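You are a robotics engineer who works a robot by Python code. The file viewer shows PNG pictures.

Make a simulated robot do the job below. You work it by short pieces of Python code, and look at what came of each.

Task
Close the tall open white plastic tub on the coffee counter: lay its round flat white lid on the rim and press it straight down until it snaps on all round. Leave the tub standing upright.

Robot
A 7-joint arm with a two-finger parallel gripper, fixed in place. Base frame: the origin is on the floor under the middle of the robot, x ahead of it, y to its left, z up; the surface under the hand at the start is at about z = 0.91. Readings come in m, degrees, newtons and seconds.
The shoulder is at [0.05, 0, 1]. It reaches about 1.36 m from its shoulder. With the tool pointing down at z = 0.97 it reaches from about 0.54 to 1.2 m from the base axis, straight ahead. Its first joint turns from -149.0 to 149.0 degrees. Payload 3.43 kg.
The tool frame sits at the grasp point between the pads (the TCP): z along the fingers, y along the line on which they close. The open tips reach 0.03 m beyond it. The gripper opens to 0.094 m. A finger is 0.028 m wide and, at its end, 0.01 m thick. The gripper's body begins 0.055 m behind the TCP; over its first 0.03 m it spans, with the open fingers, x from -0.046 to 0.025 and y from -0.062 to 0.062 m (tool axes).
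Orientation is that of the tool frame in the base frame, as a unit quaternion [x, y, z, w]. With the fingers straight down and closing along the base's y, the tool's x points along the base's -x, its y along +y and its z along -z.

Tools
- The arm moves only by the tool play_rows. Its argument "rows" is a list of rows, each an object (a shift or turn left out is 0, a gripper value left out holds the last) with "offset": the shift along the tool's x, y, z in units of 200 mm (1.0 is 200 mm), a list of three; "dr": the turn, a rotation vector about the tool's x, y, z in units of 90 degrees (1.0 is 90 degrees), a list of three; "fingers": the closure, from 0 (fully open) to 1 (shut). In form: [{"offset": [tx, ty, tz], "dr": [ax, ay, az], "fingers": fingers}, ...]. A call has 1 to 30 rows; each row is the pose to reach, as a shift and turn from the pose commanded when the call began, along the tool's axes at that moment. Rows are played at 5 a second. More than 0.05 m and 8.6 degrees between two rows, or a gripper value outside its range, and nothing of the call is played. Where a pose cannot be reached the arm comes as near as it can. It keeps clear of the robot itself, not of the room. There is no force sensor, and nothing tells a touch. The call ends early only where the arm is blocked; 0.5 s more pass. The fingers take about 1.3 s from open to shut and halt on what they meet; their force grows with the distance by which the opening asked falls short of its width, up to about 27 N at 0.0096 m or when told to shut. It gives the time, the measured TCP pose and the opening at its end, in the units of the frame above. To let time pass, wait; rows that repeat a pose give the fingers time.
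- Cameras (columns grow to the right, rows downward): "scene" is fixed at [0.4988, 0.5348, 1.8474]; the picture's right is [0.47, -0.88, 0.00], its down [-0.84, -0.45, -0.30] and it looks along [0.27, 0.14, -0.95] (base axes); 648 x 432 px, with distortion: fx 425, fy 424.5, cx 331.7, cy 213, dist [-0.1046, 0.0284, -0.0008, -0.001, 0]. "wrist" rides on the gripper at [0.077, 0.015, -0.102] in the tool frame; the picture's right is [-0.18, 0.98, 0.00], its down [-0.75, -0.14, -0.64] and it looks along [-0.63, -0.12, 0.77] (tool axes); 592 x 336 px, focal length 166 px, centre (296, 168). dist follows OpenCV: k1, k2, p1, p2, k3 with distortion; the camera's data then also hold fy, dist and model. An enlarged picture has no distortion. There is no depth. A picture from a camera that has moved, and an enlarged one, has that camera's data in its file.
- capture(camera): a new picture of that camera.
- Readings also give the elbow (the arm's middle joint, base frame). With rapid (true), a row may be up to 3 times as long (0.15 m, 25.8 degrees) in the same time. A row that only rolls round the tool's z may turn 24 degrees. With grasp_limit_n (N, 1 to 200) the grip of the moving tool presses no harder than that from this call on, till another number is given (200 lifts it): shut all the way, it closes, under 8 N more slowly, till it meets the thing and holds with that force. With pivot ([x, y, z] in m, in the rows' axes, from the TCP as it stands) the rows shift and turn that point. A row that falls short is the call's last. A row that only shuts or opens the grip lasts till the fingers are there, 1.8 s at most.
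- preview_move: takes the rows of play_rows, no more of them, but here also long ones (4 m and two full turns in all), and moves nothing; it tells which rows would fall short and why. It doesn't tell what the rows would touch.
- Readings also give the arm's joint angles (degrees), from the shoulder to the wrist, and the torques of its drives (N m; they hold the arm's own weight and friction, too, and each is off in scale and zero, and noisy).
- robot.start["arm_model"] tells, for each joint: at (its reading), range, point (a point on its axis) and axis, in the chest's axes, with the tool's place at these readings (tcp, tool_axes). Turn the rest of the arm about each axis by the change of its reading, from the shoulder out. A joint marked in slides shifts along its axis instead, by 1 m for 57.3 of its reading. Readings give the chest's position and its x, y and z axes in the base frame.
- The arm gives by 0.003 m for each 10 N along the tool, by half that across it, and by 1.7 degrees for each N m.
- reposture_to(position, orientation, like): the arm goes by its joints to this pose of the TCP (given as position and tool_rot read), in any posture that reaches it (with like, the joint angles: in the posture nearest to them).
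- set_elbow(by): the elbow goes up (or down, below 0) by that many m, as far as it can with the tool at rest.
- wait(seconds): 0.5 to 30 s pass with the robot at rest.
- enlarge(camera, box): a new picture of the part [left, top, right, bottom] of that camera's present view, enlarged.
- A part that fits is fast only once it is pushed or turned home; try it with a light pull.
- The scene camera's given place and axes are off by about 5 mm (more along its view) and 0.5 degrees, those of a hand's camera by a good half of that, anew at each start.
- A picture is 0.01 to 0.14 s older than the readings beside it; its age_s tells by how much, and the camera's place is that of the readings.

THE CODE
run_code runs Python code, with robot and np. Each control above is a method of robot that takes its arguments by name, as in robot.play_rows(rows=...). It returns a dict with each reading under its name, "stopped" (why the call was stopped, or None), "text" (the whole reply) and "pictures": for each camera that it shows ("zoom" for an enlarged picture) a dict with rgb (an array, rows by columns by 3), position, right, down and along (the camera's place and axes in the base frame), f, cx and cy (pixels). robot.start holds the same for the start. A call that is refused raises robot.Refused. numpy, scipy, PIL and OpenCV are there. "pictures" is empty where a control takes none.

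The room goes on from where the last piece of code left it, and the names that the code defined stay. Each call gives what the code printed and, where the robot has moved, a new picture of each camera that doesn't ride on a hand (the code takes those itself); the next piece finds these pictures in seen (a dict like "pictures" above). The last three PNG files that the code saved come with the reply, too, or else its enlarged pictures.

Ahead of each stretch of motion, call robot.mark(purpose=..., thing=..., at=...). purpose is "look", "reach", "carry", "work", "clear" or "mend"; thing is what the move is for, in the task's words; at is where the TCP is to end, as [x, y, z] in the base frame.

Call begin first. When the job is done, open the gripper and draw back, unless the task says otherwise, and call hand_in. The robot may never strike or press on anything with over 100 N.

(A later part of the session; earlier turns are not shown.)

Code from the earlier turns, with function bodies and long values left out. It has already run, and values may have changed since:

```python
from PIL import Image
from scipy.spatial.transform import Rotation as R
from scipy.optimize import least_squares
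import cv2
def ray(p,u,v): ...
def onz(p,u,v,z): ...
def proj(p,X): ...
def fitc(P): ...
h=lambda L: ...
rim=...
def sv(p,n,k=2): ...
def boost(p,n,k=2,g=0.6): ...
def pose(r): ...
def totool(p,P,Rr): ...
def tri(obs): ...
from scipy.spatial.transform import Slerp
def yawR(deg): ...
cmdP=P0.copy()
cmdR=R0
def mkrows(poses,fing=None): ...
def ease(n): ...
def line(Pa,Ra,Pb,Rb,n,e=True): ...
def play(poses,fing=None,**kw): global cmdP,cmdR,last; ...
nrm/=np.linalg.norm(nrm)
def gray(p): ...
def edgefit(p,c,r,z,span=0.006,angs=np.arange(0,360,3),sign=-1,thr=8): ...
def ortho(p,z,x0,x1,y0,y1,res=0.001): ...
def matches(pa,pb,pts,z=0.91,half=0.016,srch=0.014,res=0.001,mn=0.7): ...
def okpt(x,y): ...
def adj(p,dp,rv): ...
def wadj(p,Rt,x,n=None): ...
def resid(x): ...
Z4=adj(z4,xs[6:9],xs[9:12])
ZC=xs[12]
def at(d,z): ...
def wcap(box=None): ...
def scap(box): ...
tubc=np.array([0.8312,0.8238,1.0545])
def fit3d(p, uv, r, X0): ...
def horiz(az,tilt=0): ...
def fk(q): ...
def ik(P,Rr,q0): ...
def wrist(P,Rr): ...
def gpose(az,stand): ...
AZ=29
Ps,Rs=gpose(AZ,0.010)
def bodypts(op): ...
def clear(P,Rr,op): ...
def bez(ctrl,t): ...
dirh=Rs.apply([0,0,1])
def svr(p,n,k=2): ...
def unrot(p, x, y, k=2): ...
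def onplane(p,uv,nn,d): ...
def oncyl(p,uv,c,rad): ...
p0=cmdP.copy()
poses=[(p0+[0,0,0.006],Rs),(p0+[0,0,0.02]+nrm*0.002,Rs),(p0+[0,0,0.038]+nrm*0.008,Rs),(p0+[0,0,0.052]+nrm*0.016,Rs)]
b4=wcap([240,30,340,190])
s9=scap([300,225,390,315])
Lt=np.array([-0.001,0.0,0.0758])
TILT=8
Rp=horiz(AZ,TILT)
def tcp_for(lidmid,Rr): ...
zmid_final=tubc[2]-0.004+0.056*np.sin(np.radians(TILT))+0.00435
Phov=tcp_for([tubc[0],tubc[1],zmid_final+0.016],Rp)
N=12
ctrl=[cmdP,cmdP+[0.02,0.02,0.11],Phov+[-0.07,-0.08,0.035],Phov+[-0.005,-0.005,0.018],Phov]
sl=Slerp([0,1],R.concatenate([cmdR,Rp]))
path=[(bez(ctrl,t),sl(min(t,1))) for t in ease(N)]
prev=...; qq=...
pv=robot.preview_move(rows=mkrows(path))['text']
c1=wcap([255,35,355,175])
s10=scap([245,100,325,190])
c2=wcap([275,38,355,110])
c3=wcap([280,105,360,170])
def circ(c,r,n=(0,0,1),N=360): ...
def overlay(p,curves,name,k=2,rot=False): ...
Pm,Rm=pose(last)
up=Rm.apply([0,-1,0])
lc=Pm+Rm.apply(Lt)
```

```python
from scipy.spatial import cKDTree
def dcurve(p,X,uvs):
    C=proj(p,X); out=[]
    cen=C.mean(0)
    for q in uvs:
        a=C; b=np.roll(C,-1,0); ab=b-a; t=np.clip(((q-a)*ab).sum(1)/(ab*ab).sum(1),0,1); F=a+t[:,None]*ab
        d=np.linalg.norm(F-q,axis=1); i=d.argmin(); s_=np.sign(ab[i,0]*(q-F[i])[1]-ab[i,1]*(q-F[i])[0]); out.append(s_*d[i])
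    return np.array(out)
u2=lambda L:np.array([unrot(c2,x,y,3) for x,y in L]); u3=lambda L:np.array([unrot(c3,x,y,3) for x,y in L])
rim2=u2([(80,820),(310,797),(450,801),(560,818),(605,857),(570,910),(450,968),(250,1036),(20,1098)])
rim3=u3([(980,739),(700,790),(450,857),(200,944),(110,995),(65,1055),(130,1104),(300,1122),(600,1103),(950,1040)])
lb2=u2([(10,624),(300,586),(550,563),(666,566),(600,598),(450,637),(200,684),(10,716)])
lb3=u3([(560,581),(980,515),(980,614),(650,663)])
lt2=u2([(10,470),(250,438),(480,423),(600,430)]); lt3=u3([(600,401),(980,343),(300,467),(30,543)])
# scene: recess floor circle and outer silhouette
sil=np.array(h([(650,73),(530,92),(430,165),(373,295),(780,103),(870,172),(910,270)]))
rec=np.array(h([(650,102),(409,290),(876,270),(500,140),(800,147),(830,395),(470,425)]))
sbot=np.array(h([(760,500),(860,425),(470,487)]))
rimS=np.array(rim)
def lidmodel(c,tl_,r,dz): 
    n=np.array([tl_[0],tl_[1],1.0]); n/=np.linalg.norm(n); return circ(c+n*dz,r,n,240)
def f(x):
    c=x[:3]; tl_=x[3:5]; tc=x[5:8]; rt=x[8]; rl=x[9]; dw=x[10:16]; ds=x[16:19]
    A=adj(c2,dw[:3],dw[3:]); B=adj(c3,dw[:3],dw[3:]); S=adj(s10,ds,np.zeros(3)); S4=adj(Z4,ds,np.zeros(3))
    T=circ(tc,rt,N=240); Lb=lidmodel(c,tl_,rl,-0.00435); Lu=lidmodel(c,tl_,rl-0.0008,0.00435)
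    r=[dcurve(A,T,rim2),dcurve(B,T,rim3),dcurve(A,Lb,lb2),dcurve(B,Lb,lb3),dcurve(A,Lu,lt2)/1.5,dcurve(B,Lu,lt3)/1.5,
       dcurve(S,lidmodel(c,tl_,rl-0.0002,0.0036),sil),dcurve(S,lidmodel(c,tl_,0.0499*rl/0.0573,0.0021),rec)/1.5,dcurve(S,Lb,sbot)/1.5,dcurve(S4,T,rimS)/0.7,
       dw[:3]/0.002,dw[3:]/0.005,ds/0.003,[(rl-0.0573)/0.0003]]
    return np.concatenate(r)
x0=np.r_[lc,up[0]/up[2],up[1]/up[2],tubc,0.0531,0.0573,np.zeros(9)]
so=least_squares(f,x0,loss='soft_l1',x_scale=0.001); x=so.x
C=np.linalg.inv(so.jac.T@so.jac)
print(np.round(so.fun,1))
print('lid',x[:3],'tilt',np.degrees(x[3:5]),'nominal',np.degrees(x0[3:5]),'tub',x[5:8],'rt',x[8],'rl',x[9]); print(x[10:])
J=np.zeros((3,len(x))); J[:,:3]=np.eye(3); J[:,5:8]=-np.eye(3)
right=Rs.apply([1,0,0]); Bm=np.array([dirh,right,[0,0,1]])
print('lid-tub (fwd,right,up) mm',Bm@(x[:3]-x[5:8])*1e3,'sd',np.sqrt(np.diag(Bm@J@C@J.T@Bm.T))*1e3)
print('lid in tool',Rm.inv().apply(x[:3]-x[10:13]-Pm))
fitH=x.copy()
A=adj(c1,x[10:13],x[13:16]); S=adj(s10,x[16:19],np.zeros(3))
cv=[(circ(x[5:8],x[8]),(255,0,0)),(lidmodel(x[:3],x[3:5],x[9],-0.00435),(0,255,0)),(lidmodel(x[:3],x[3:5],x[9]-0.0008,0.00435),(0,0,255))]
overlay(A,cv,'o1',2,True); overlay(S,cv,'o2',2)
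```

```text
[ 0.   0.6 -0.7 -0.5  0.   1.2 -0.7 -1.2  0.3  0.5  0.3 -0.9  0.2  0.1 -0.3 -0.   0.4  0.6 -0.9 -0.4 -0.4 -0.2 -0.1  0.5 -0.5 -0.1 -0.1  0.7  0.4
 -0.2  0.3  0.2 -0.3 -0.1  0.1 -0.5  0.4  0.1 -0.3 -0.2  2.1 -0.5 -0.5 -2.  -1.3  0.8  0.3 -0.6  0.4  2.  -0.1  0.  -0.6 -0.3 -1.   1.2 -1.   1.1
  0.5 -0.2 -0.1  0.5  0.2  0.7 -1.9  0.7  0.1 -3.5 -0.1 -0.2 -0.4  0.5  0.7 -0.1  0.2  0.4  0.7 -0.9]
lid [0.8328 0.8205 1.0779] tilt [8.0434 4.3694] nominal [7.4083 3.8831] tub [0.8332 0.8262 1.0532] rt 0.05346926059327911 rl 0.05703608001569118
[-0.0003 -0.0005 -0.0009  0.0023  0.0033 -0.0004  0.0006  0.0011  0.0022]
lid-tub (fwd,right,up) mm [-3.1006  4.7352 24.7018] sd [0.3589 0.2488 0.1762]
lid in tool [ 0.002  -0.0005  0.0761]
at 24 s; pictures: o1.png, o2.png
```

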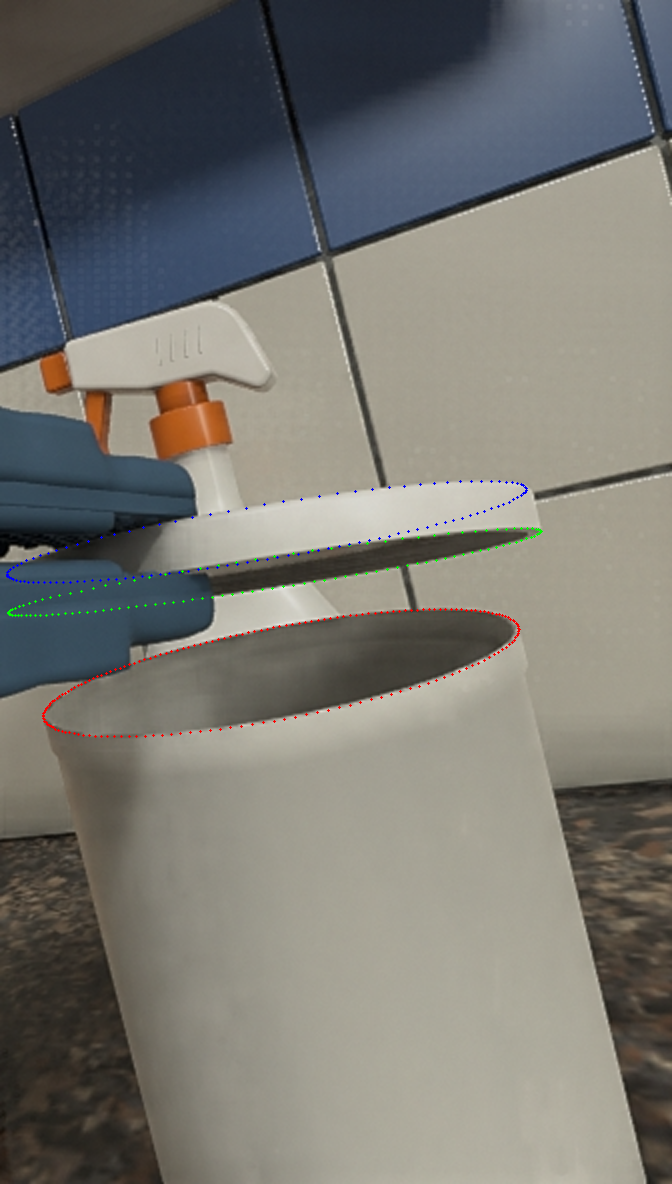

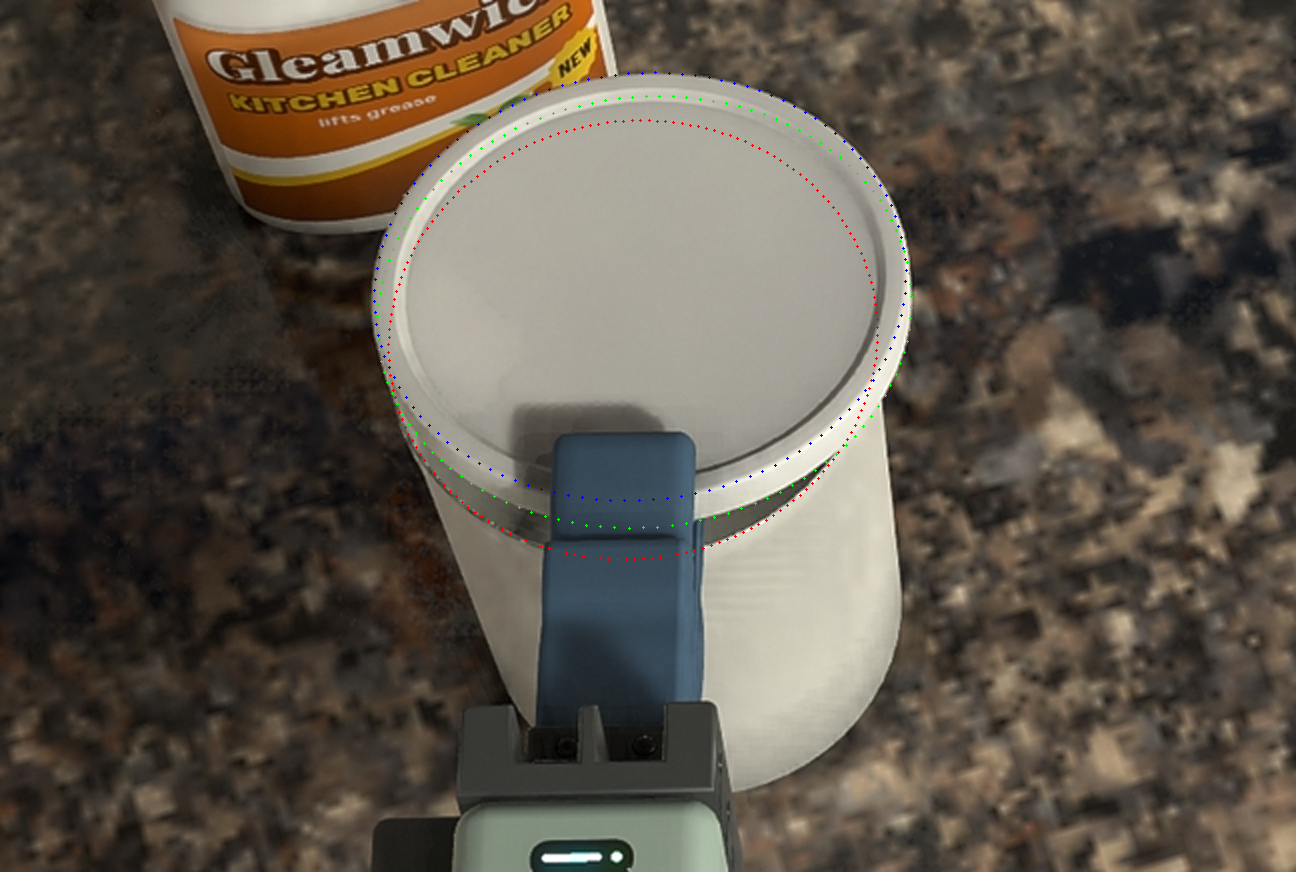

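```python
p0=cmdP.copy()
dxy=dirh*0.0053-right*0.0047
Pset=p0+dxy+[0,0,-0.0162]
robot.mark(purpose='carry',thing='lid',at=Pset.tolist())
poses=[(p0+dxy*0.6+[0,0,-0.003],Rp),(p0+dxy+[0,0,-0.007],Rp),(p0+dxy+[0,0,-0.011],Rp),(p0+dxy+[0,0,-0.014],Rp),(Pset,Rp)]
r=play(poses)
d2=wcap([275,38,355,110]); svr(d2,'d2',3)
d3=wcap([280,105,360,170]); svr(d3,'d3',3)
s11=scap([245,100,325,190]); sv(s11,'s11')
```

```text
t 25.1 stopped None pos [0.7689 0.7928 1.0732] err mm [ 0.5 -0.4  0.2] rot err [ 0.02  0.36 -0.04] grip 0.0083
  q [-52.0, 96.5, 10.5, 11.9, -57.8, -27.3, -31.8] tau [1.44, 31.11, 3.53, 3.95, -0.65, 0.54, -0.26]
at 25 s; pictures: scene, d2.png, d3.png, s11.png
```

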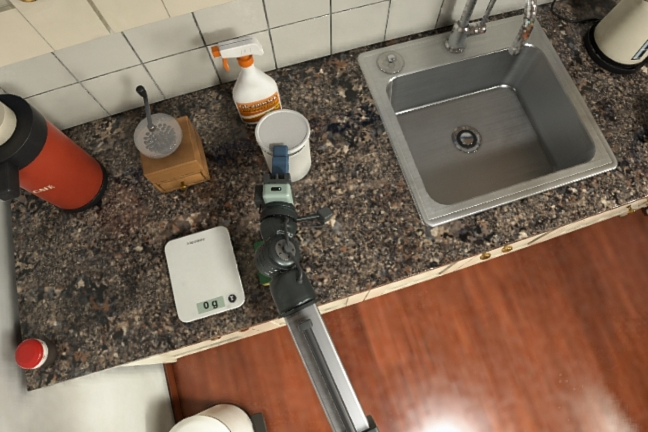

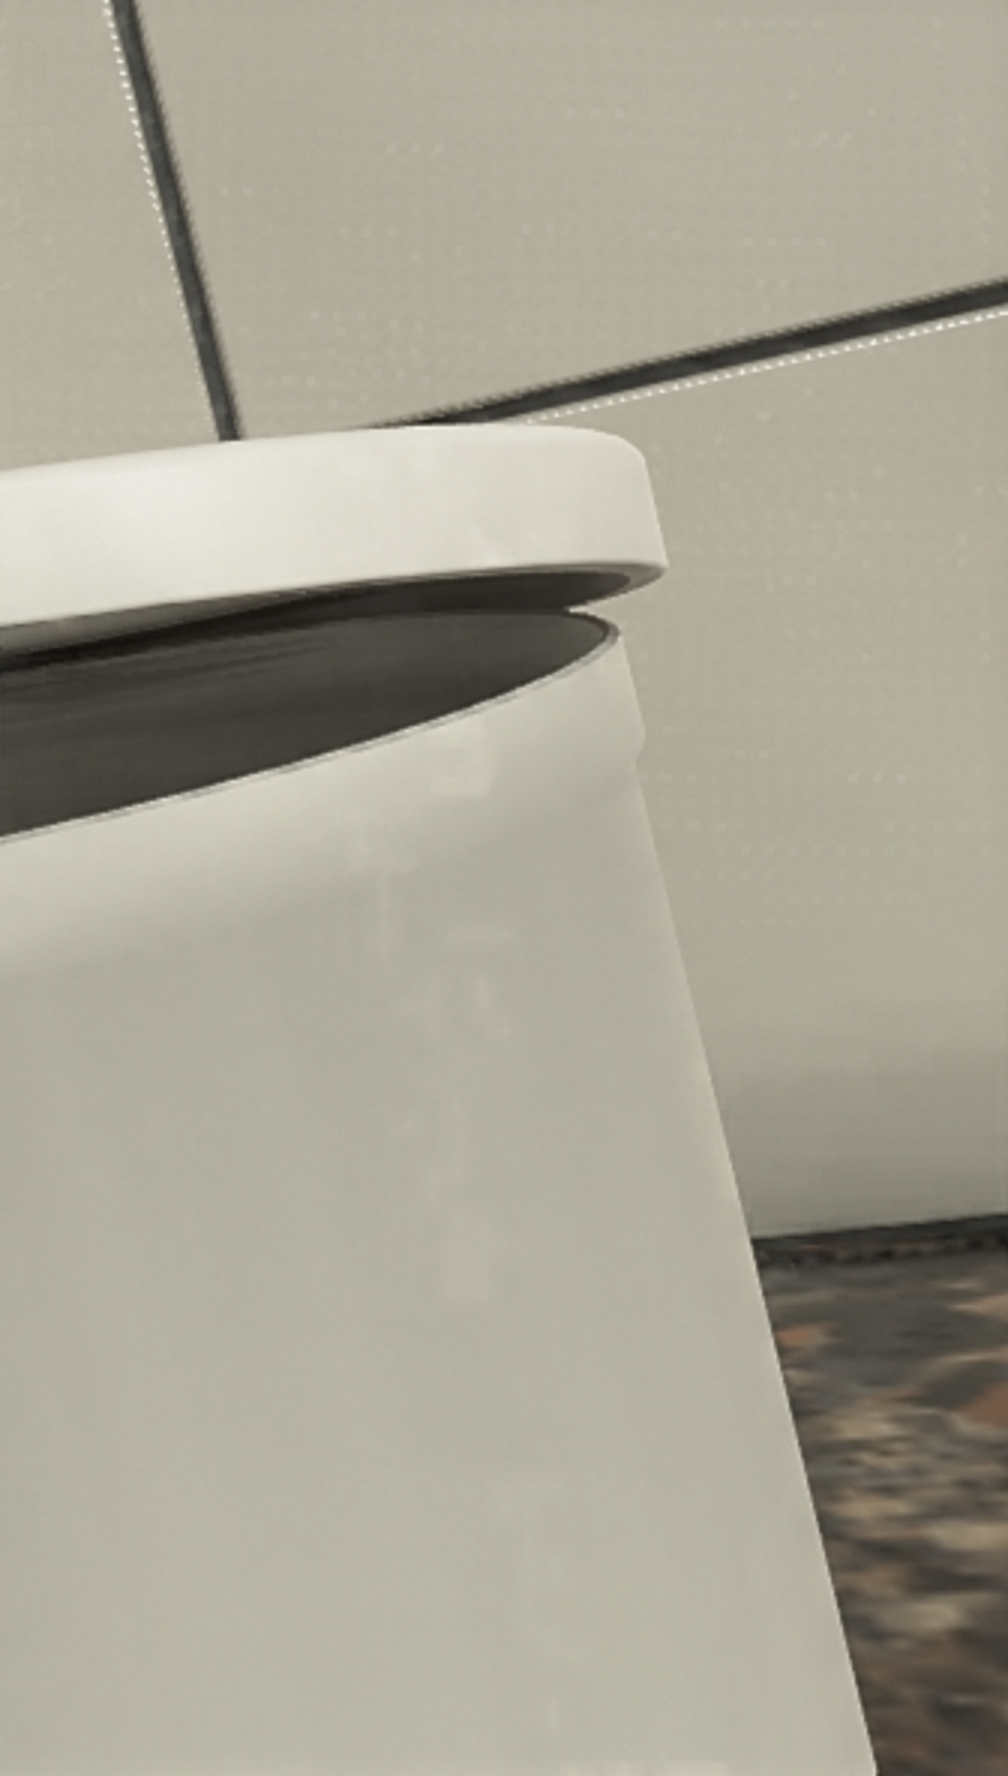

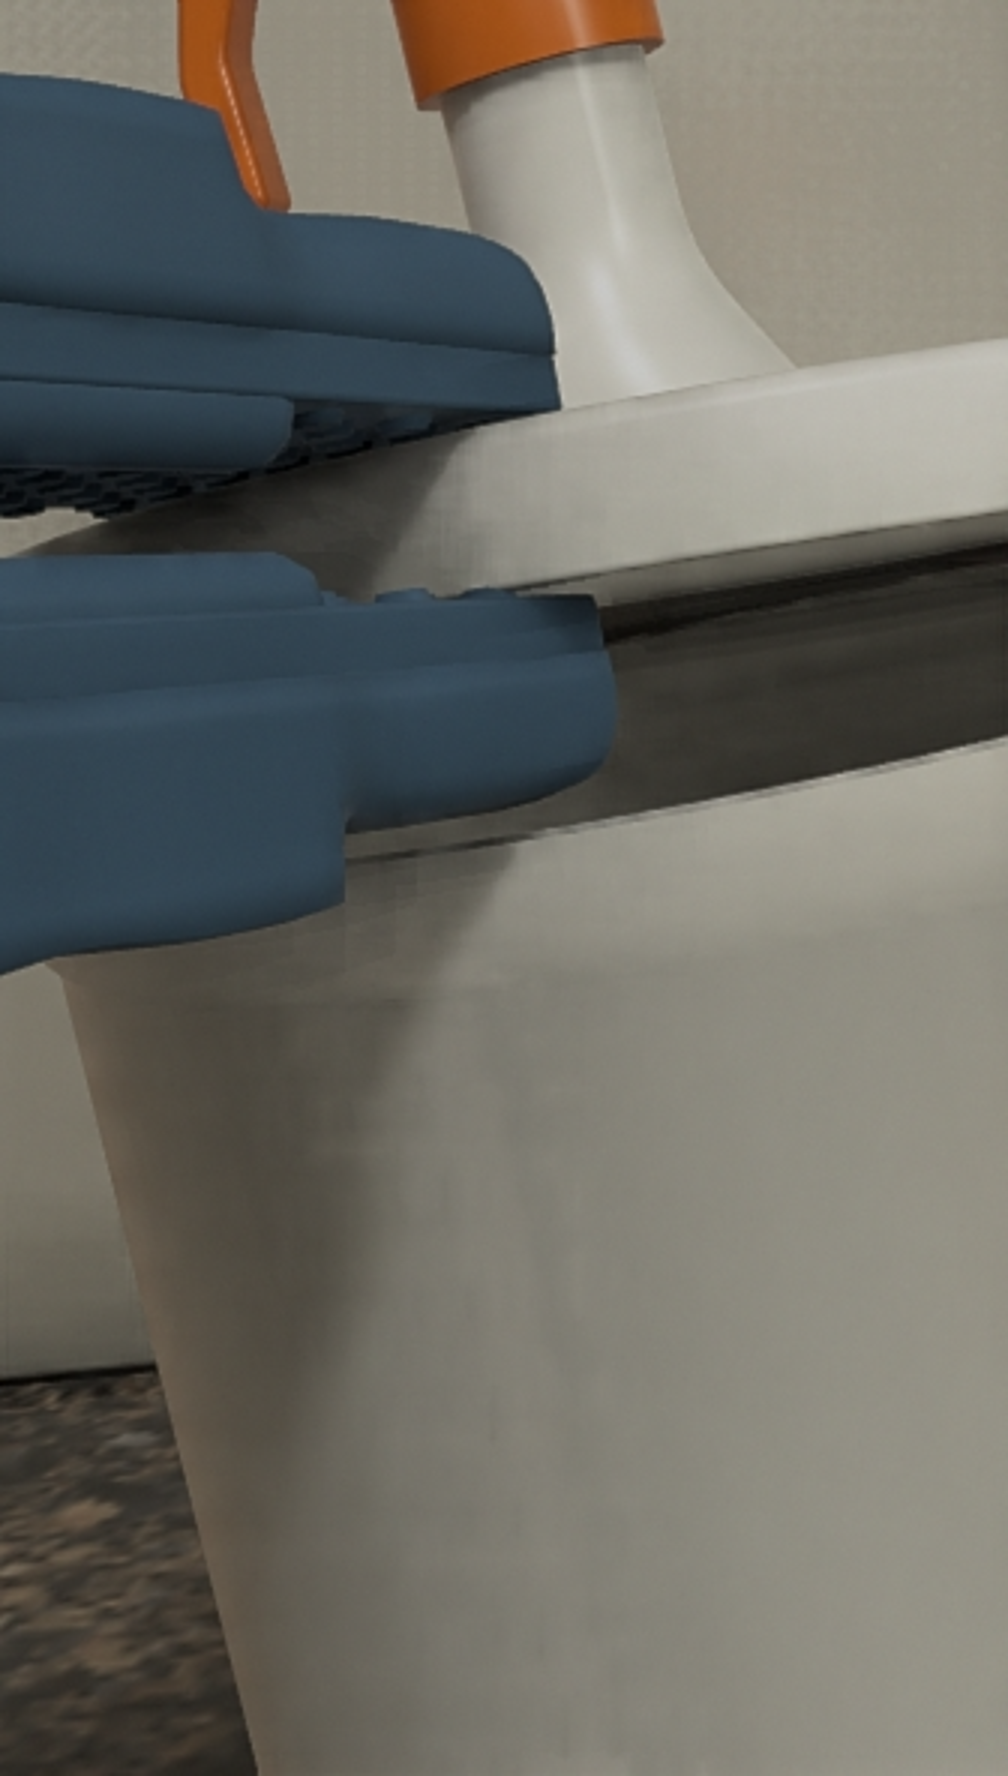

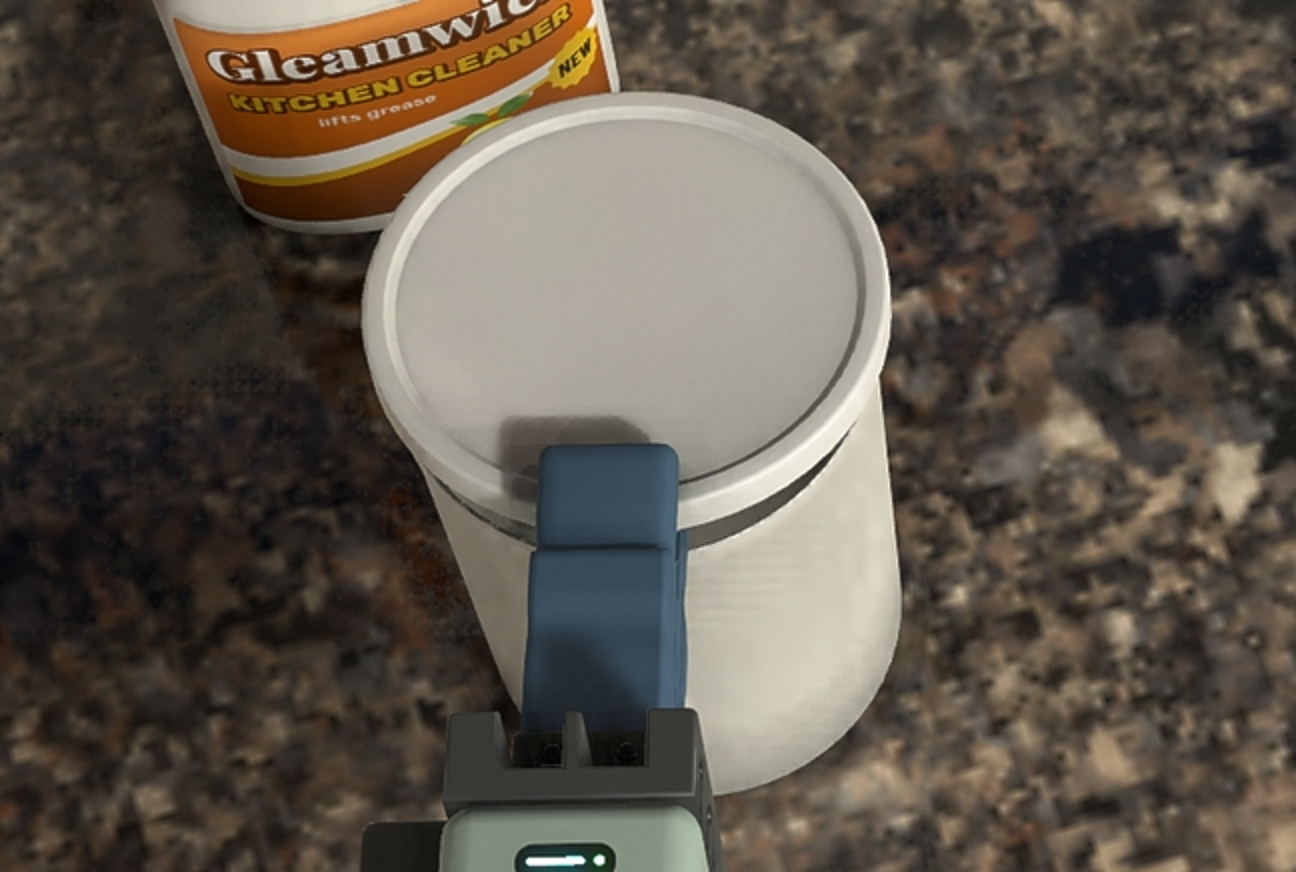

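```python
u2=lambda L:np.array([unrot(d2,x,y,3) for x,y in L]); u3=lambda L:np.array([unrot(d3,x,y,3) for x,y in L])
rim2=u2([(480,608),(580,613),(620,632),(590,662),(450,720),(250,783),(20,840)])
rim3=u3([(980,747),(750,797),(550,838),(360,864)])
lb2=u2([(10,625),(300,588),(550,564),(667,567),(600,598)]); lb3=u3([(560,581),(980,515)])
lt2=u2([(10,470),(250,440),(480,424),(600,431)]); lt3=u3([(600,401),(980,343),(300,467),(30,543)])
sil=np.array(h([(635,91),(520,110),(420,180),(362,315),(765,123),(850,190),(890,290)]))
rec=np.array(h([(635,120),(397,310),(856,290),(490,158),(780,163),(810,410),(460,440)]))
sbot=np.array(h([(740,512),(840,440),(460,497)]))
c2_,c3_,s10_=c2,c3,s10; c2,c3,s10=d2,d3,s11
x0=fitH.copy(); x0[:3]+=dxy+[0,0,-0.016]
so=least_squares(f,x0,loss='soft_l1',x_scale=0.001); x=so.x
print(np.round(so.fun,1))
print('lid',x[:3],'tilt',np.degrees(x[3:5]),'tub',x[5:8],'rt',x[8],'rl',x[9]); print(x[10:])
print('lid-tub (fwd,right,up) mm',Bm@(x[:3]-x[5:8])*1e3)
fitS=x.copy()
```

```text
[ 0.6 -0.6 -0.1  0.2 -0.3  0.4  0.3 -0.9 -0.7  0.8  0.1 -0.4 -0.1 -0.1 -0.3 -0.   0.4  0.   0.   0.   0.1  0.2 -0.5  0.3  0.2  0.1 -0.1  1.4 -0.5
 -0.2 -2.4 -1.9  0.9  0.2 -0.3  0.2  1.2 -0.2  0.2 -0.5 -0.4 -0.6  0.4 -1.   1.   0.5 -0.3 -0.2  0.5  0.2  0.8 -1.9  0.8  0.  -3.4  0.  -0.2 -0.4
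  0.2  0.7 -0.1 -0.1  0.3  0.6 -0.6]
lid [0.8345 0.8277 1.0608] tilt [8.0132 4.2259] tub [0.8328 0.8264 1.0519] rt 0.05352269445156863 rl 0.057106536273366815
[ 0.0001 -0.0004 -0.0007  0.001   0.0035 -0.0007 -0.0002  0.001   0.0018]
lid-tub (fwd,right,up) mm [ 2.0984 -0.328   8.86  ]
at 25 s; pictures: none, as the robot has not moved
```

```python
p0=cmdP.copy()
robot.mark(purpose='clear',thing='lid',at=(p0-dirh*0.022).tolist())
poses=[(p0,Rp)]+[(p0-dirh*d+[0,0,0.0005],Rp) for d in (0.002,0.006,0.011,0.016,0.020,0.022)]
r=play(poses,0.862)
e1=wcap([255,45,365,175]); svr(e1,'e1',3)
s12=scap([245,100,325,190]); sv(s12,'s12')
```

```text
t 27.1 stopped None pos [0.7509 0.7821 1.073 ] err mm [ 1.8 -0.4 -0.5] rot err [ 0.02  0.36 -0.04] grip 0.0125
  q [-52.5, 96.7, 10.0, 11.3, -58.2, -27.8, -31.4] tau [1.98, 30.53, 4.92, 3.64, -0.44, 0.49, -0.18]
at 27 s; pictures: scene, e1.png, s12.png
```

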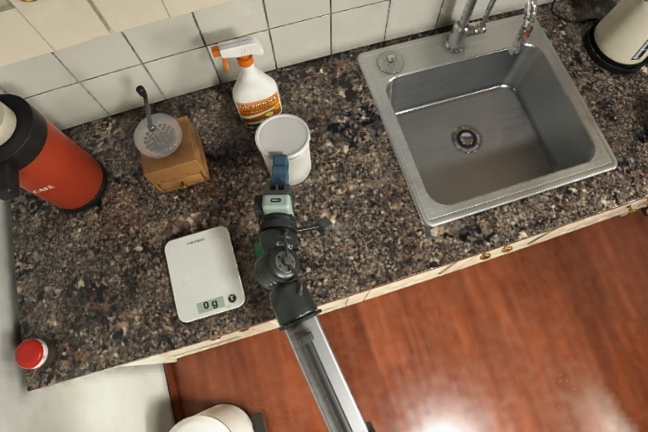

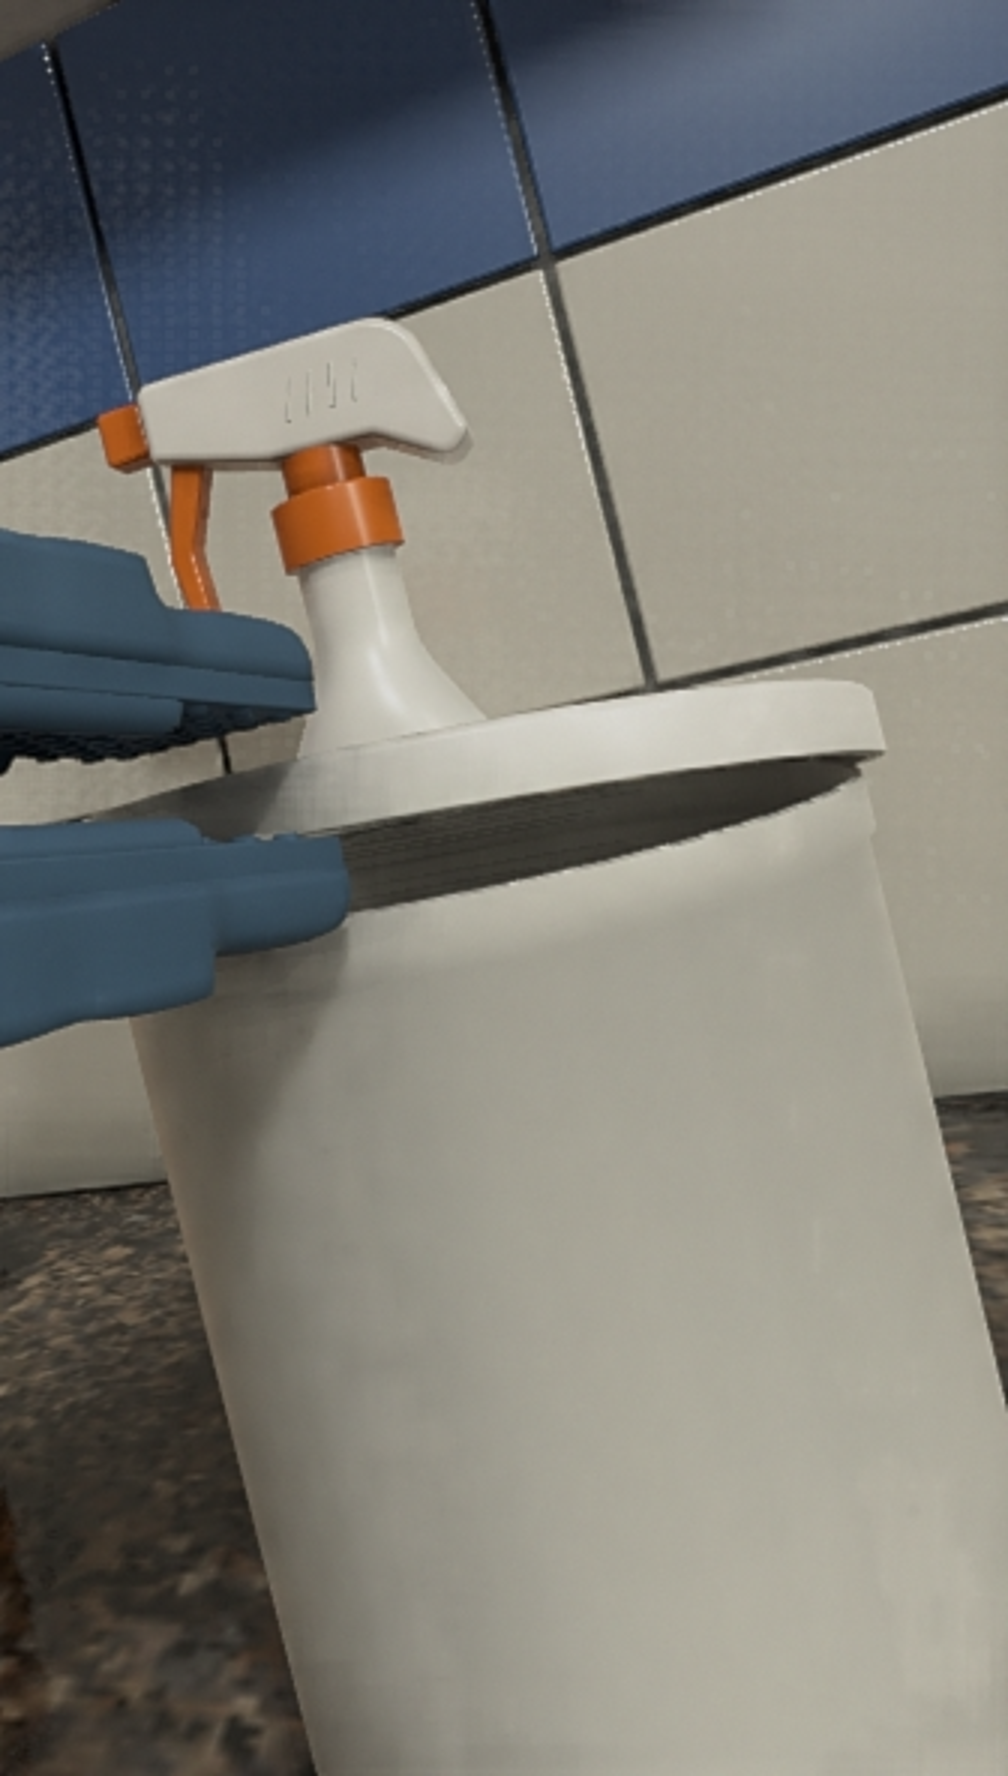

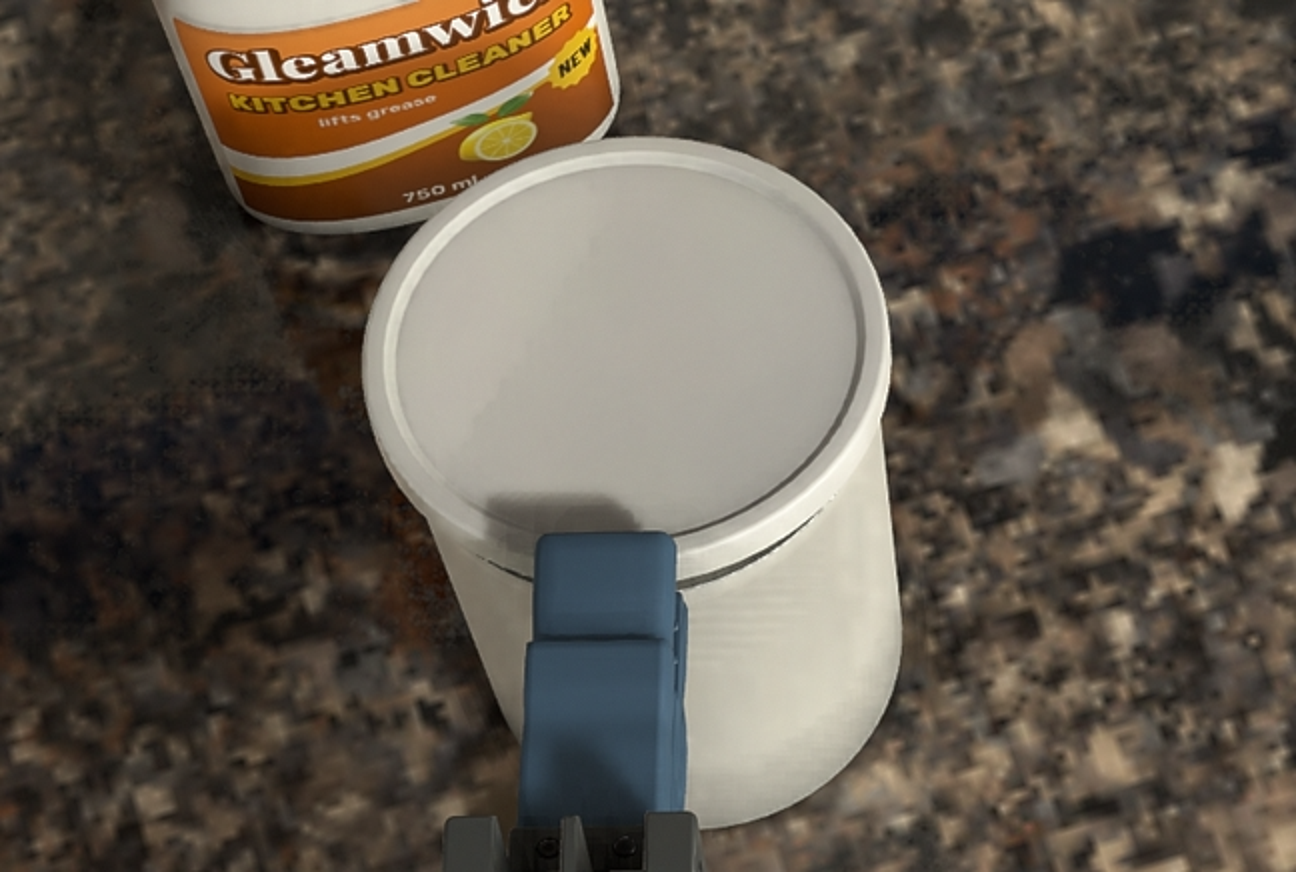

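```python
e2=wcap([275,38,355,110]); svr(e2,'e2',3)
e3=wcap([280,105,360,170]); svr(e3,'e3',3)
u1=lambda L:np.array([unrot(e1,x,y,3) for x,y in L])
rim1=u1([(360,910),(500,884),(650,850),(780,808),(850,780)])
lb1=u1([(350,826),(550,789),(750,760),(850,752),(886,752)]); lt1=u1([(320,754),(490,719),(700,685),(830,680),(150,800)])
sil=np.array(h([(635,136),(520,156),(420,228),(362,365),(765,168),(850,238),(890,340)]))
rec=np.array(h([(635,165),(397,360),(856,340),(490,205),(780,210),(810,462),(460,492)]))
sbot=np.array(h([(740,562),(840,490),(460,548)]))
rimS2=np.array(h([(490,562),(530,582),(690,586),(760,560),(820,515)]))
def f2(x):
    c=x[:3]; tl_=x[3:5]; tc=x[5:8]; rt=0.0535; rl=0.0571; dw=x[8:14]; ds=fitS[16:19]
    A=adj(e1,dw[:3],dw[3:]); S=adj(s12,ds,np.zeros(3))
    T=circ(tc,rt,N=240); Lb=lidmodel(c,tl_,rl,-0.00435); Lu=lidmodel(c,tl_,rl-0.0008,0.00435)
    return np.concatenate([dcurve(A,T,rim1),dcurve(A,Lb,lb1),dcurve(A,Lu,lt1)/1.5,dcurve(S,lidmodel(c,tl_,rl-0.0002,0.0036),sil),dcurve(S,lidmodel(c,tl_,0.0497,0.0021),rec)/1.5,dcurve(S,Lb,sbot)/1.5,dcurve(S,T,rimS2),(dw[:3]-fitS[10:13])/0.001,(dw[3:]-fitS[13:16])/0.002,[(tc[2]-fitS[7])/0.0005]])
x0=np.r_[fitS[:8],fitS[10:16]]; x0[:3]-=dirh*0.012; x0[5:8]-=dirh*0.01
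so=least_squares(f2,x0,loss='soft_l1',x_scale=0.001); x=so.x
print(np.round(so.fun,1)); print('lid',x[:3],np.degrees(x[3:5]),'tub',x[5:8],'tub moved',Bm@(x[5:8]-fitS[5:8])*1e3,'lid-tub',Bm@(x[:3]-x[5:8])*1e3)
Pm,Rm=pose(last)
for nm,pt in (('tip top',[0,0.00625,0.03]),('tip bottom',[0,0.01625,0.03])): print(nm,Bm@(Pm+x[8:11]+Rm.apply(pt)-x[5:8])*1e3)
Z12=adj(s12,fitS[16:19],np.zeros(3))
print('base',fitc([onz(Z12,u,v,ZC) for u,v in h([(720,828),(800,805),(870,745),(901,650)])]))
fitT=x.copy()
```

```text
[-0.3  0.   0.5 -0.6  0.2  0.3 -0.7 -0.5  0.5  0.   0.4 -0.1 -0.7  0.2  1.4  0.   1.5 -0.5 -0.3 -2.4 -2.4  1.1  0.4 -0.3  0.4  1.3 -0.5  0.9 -0.5
 -0.6 -0.3  0.2  0.2  0.5 -1.6 -0.3  1.1 -0.3 -0.  -1.  -0.   0.3  0.   0.3]
lid [0.8253 0.8228 1.0582] [6.9751 4.4995] tub [0.8247 0.8221 1.0521] tub moved [-9.1103 -0.1848  0.1287] lid-tub [ 0.81   -0.3628  6.1647]
tip top [-55.5818  -0.4775   8.68  ]
tip bottom [-57.0259  -0.5112  -1.2151]
base (array([0.8238, 0.8168]), np.float64(0.048007162263129025), np.float64(5.5539443947125885e-05))
at 27 s; pictures: e2.png, e3.png
```

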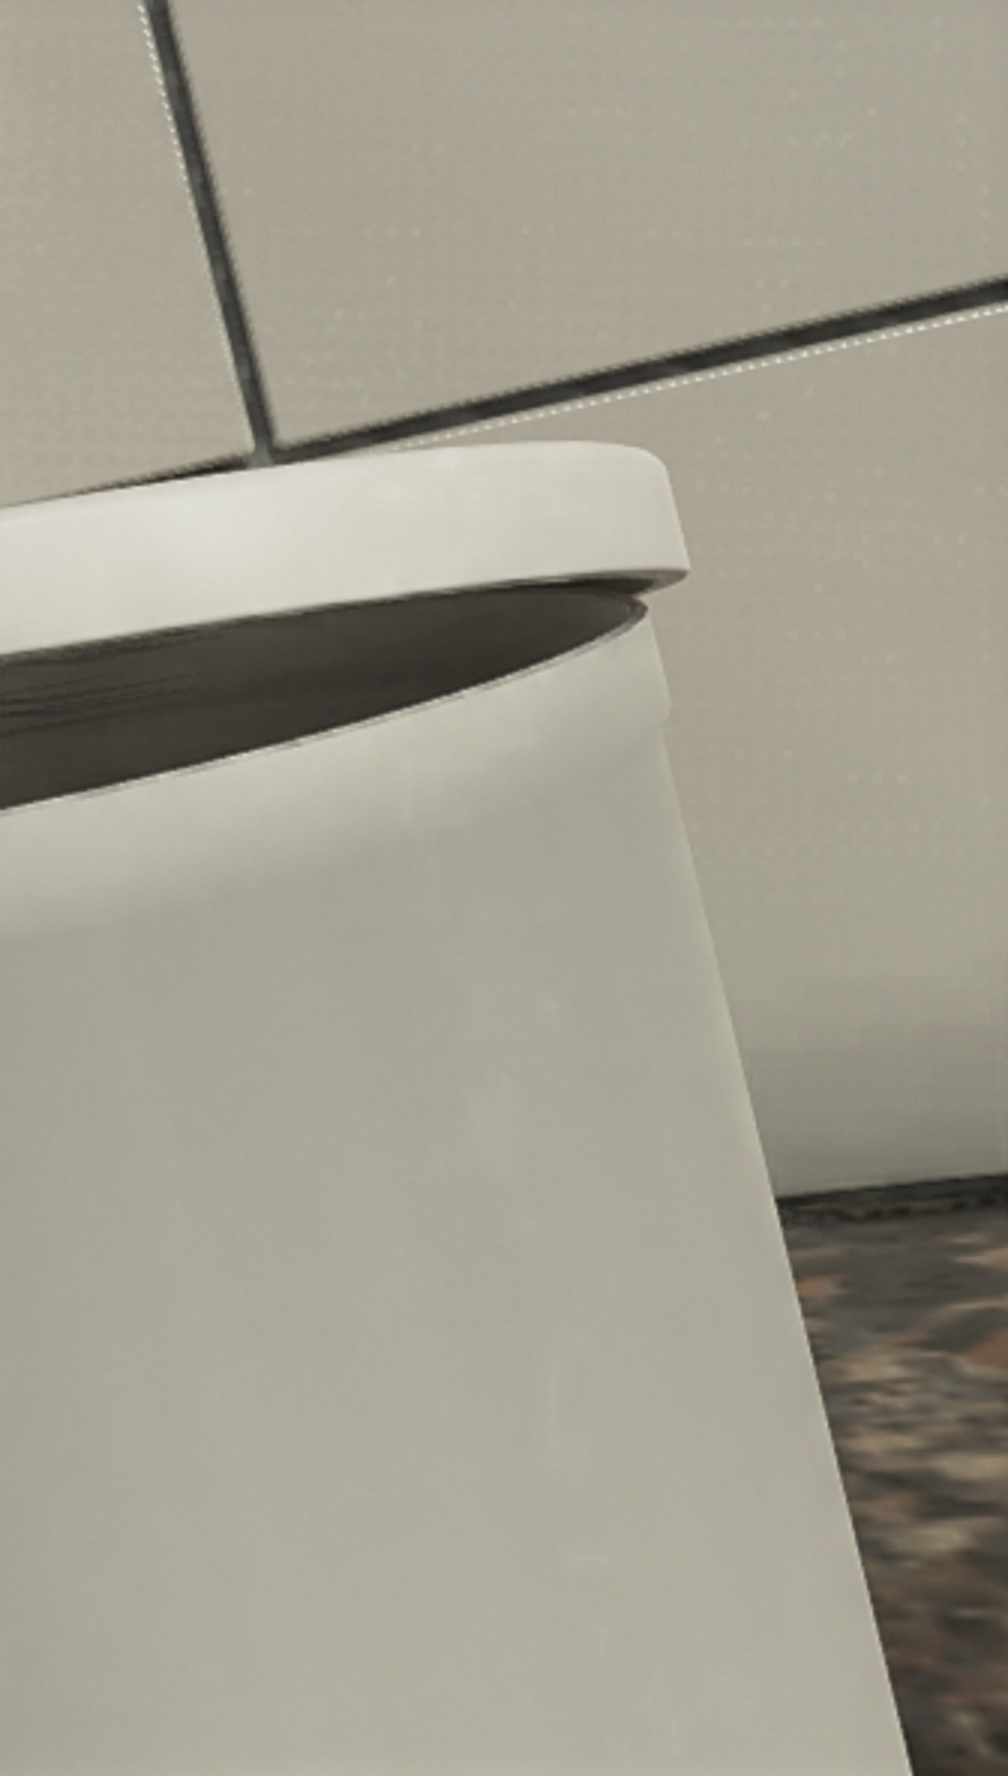

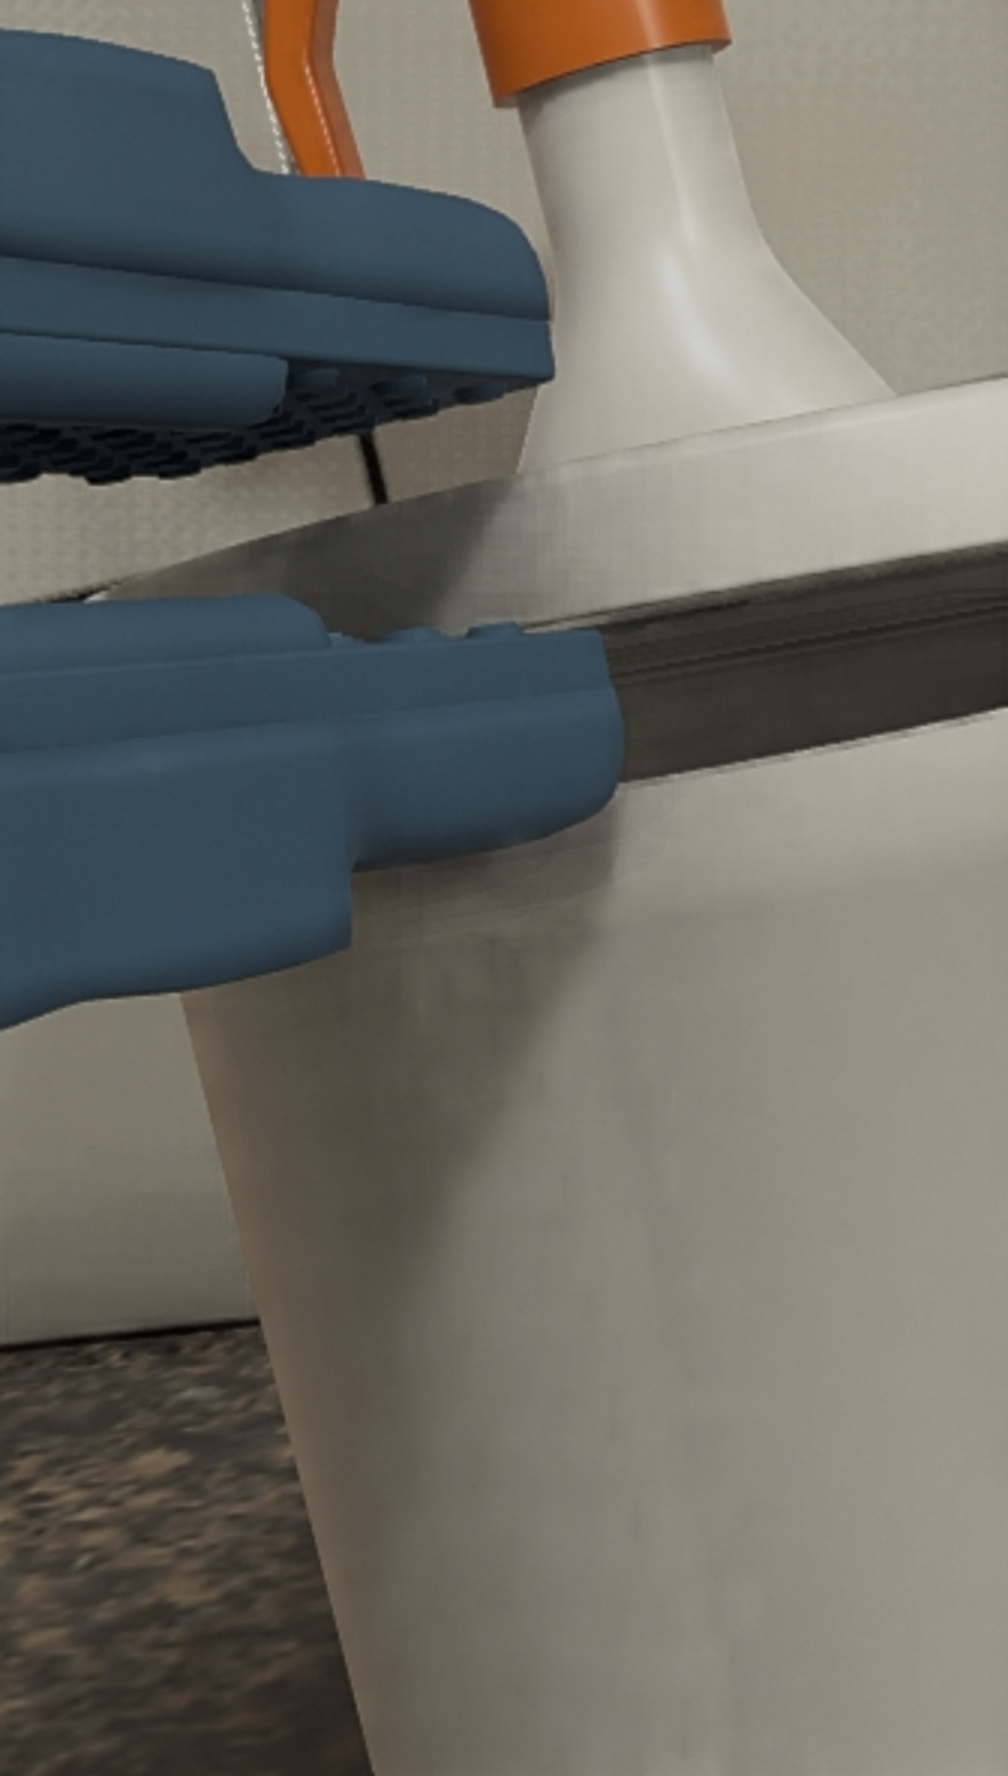

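```python
p0=cmdP.copy()
steps=[(0.0003,0.003),(0.0008,0.007),(0.002,0.010),(0.007,0.0115),(0.015,0.0115)]
poses=[(p0-dirh*d-[0,0,dz],Rp) for d,dz in steps]
robot.mark(purpose='clear',thing='lid',at=poses[-1][0].tolist())
r=play(poses)
g1=wcap([255,40,345,165]); svr(g1,'g1',3)
s13=scap([245,100,325,190]); sv(s13,'s13')
```

```text
t 28.5 stopped None pos [0.7387 0.7742 1.0616] err mm [ 2.7 -1.1 -0.4] rot err [ 0.07  0.13 -0.17] grip 0.0125
  q [-52.9, 96.0, 9.5, 10.9, -59.7, -27.8, -29.8] tau [0.76, 30.83, 4.78, 3.96, -0.38, 0.24, -0.29]
at 28 s; pictures: scene, g1.png, s13.png
```

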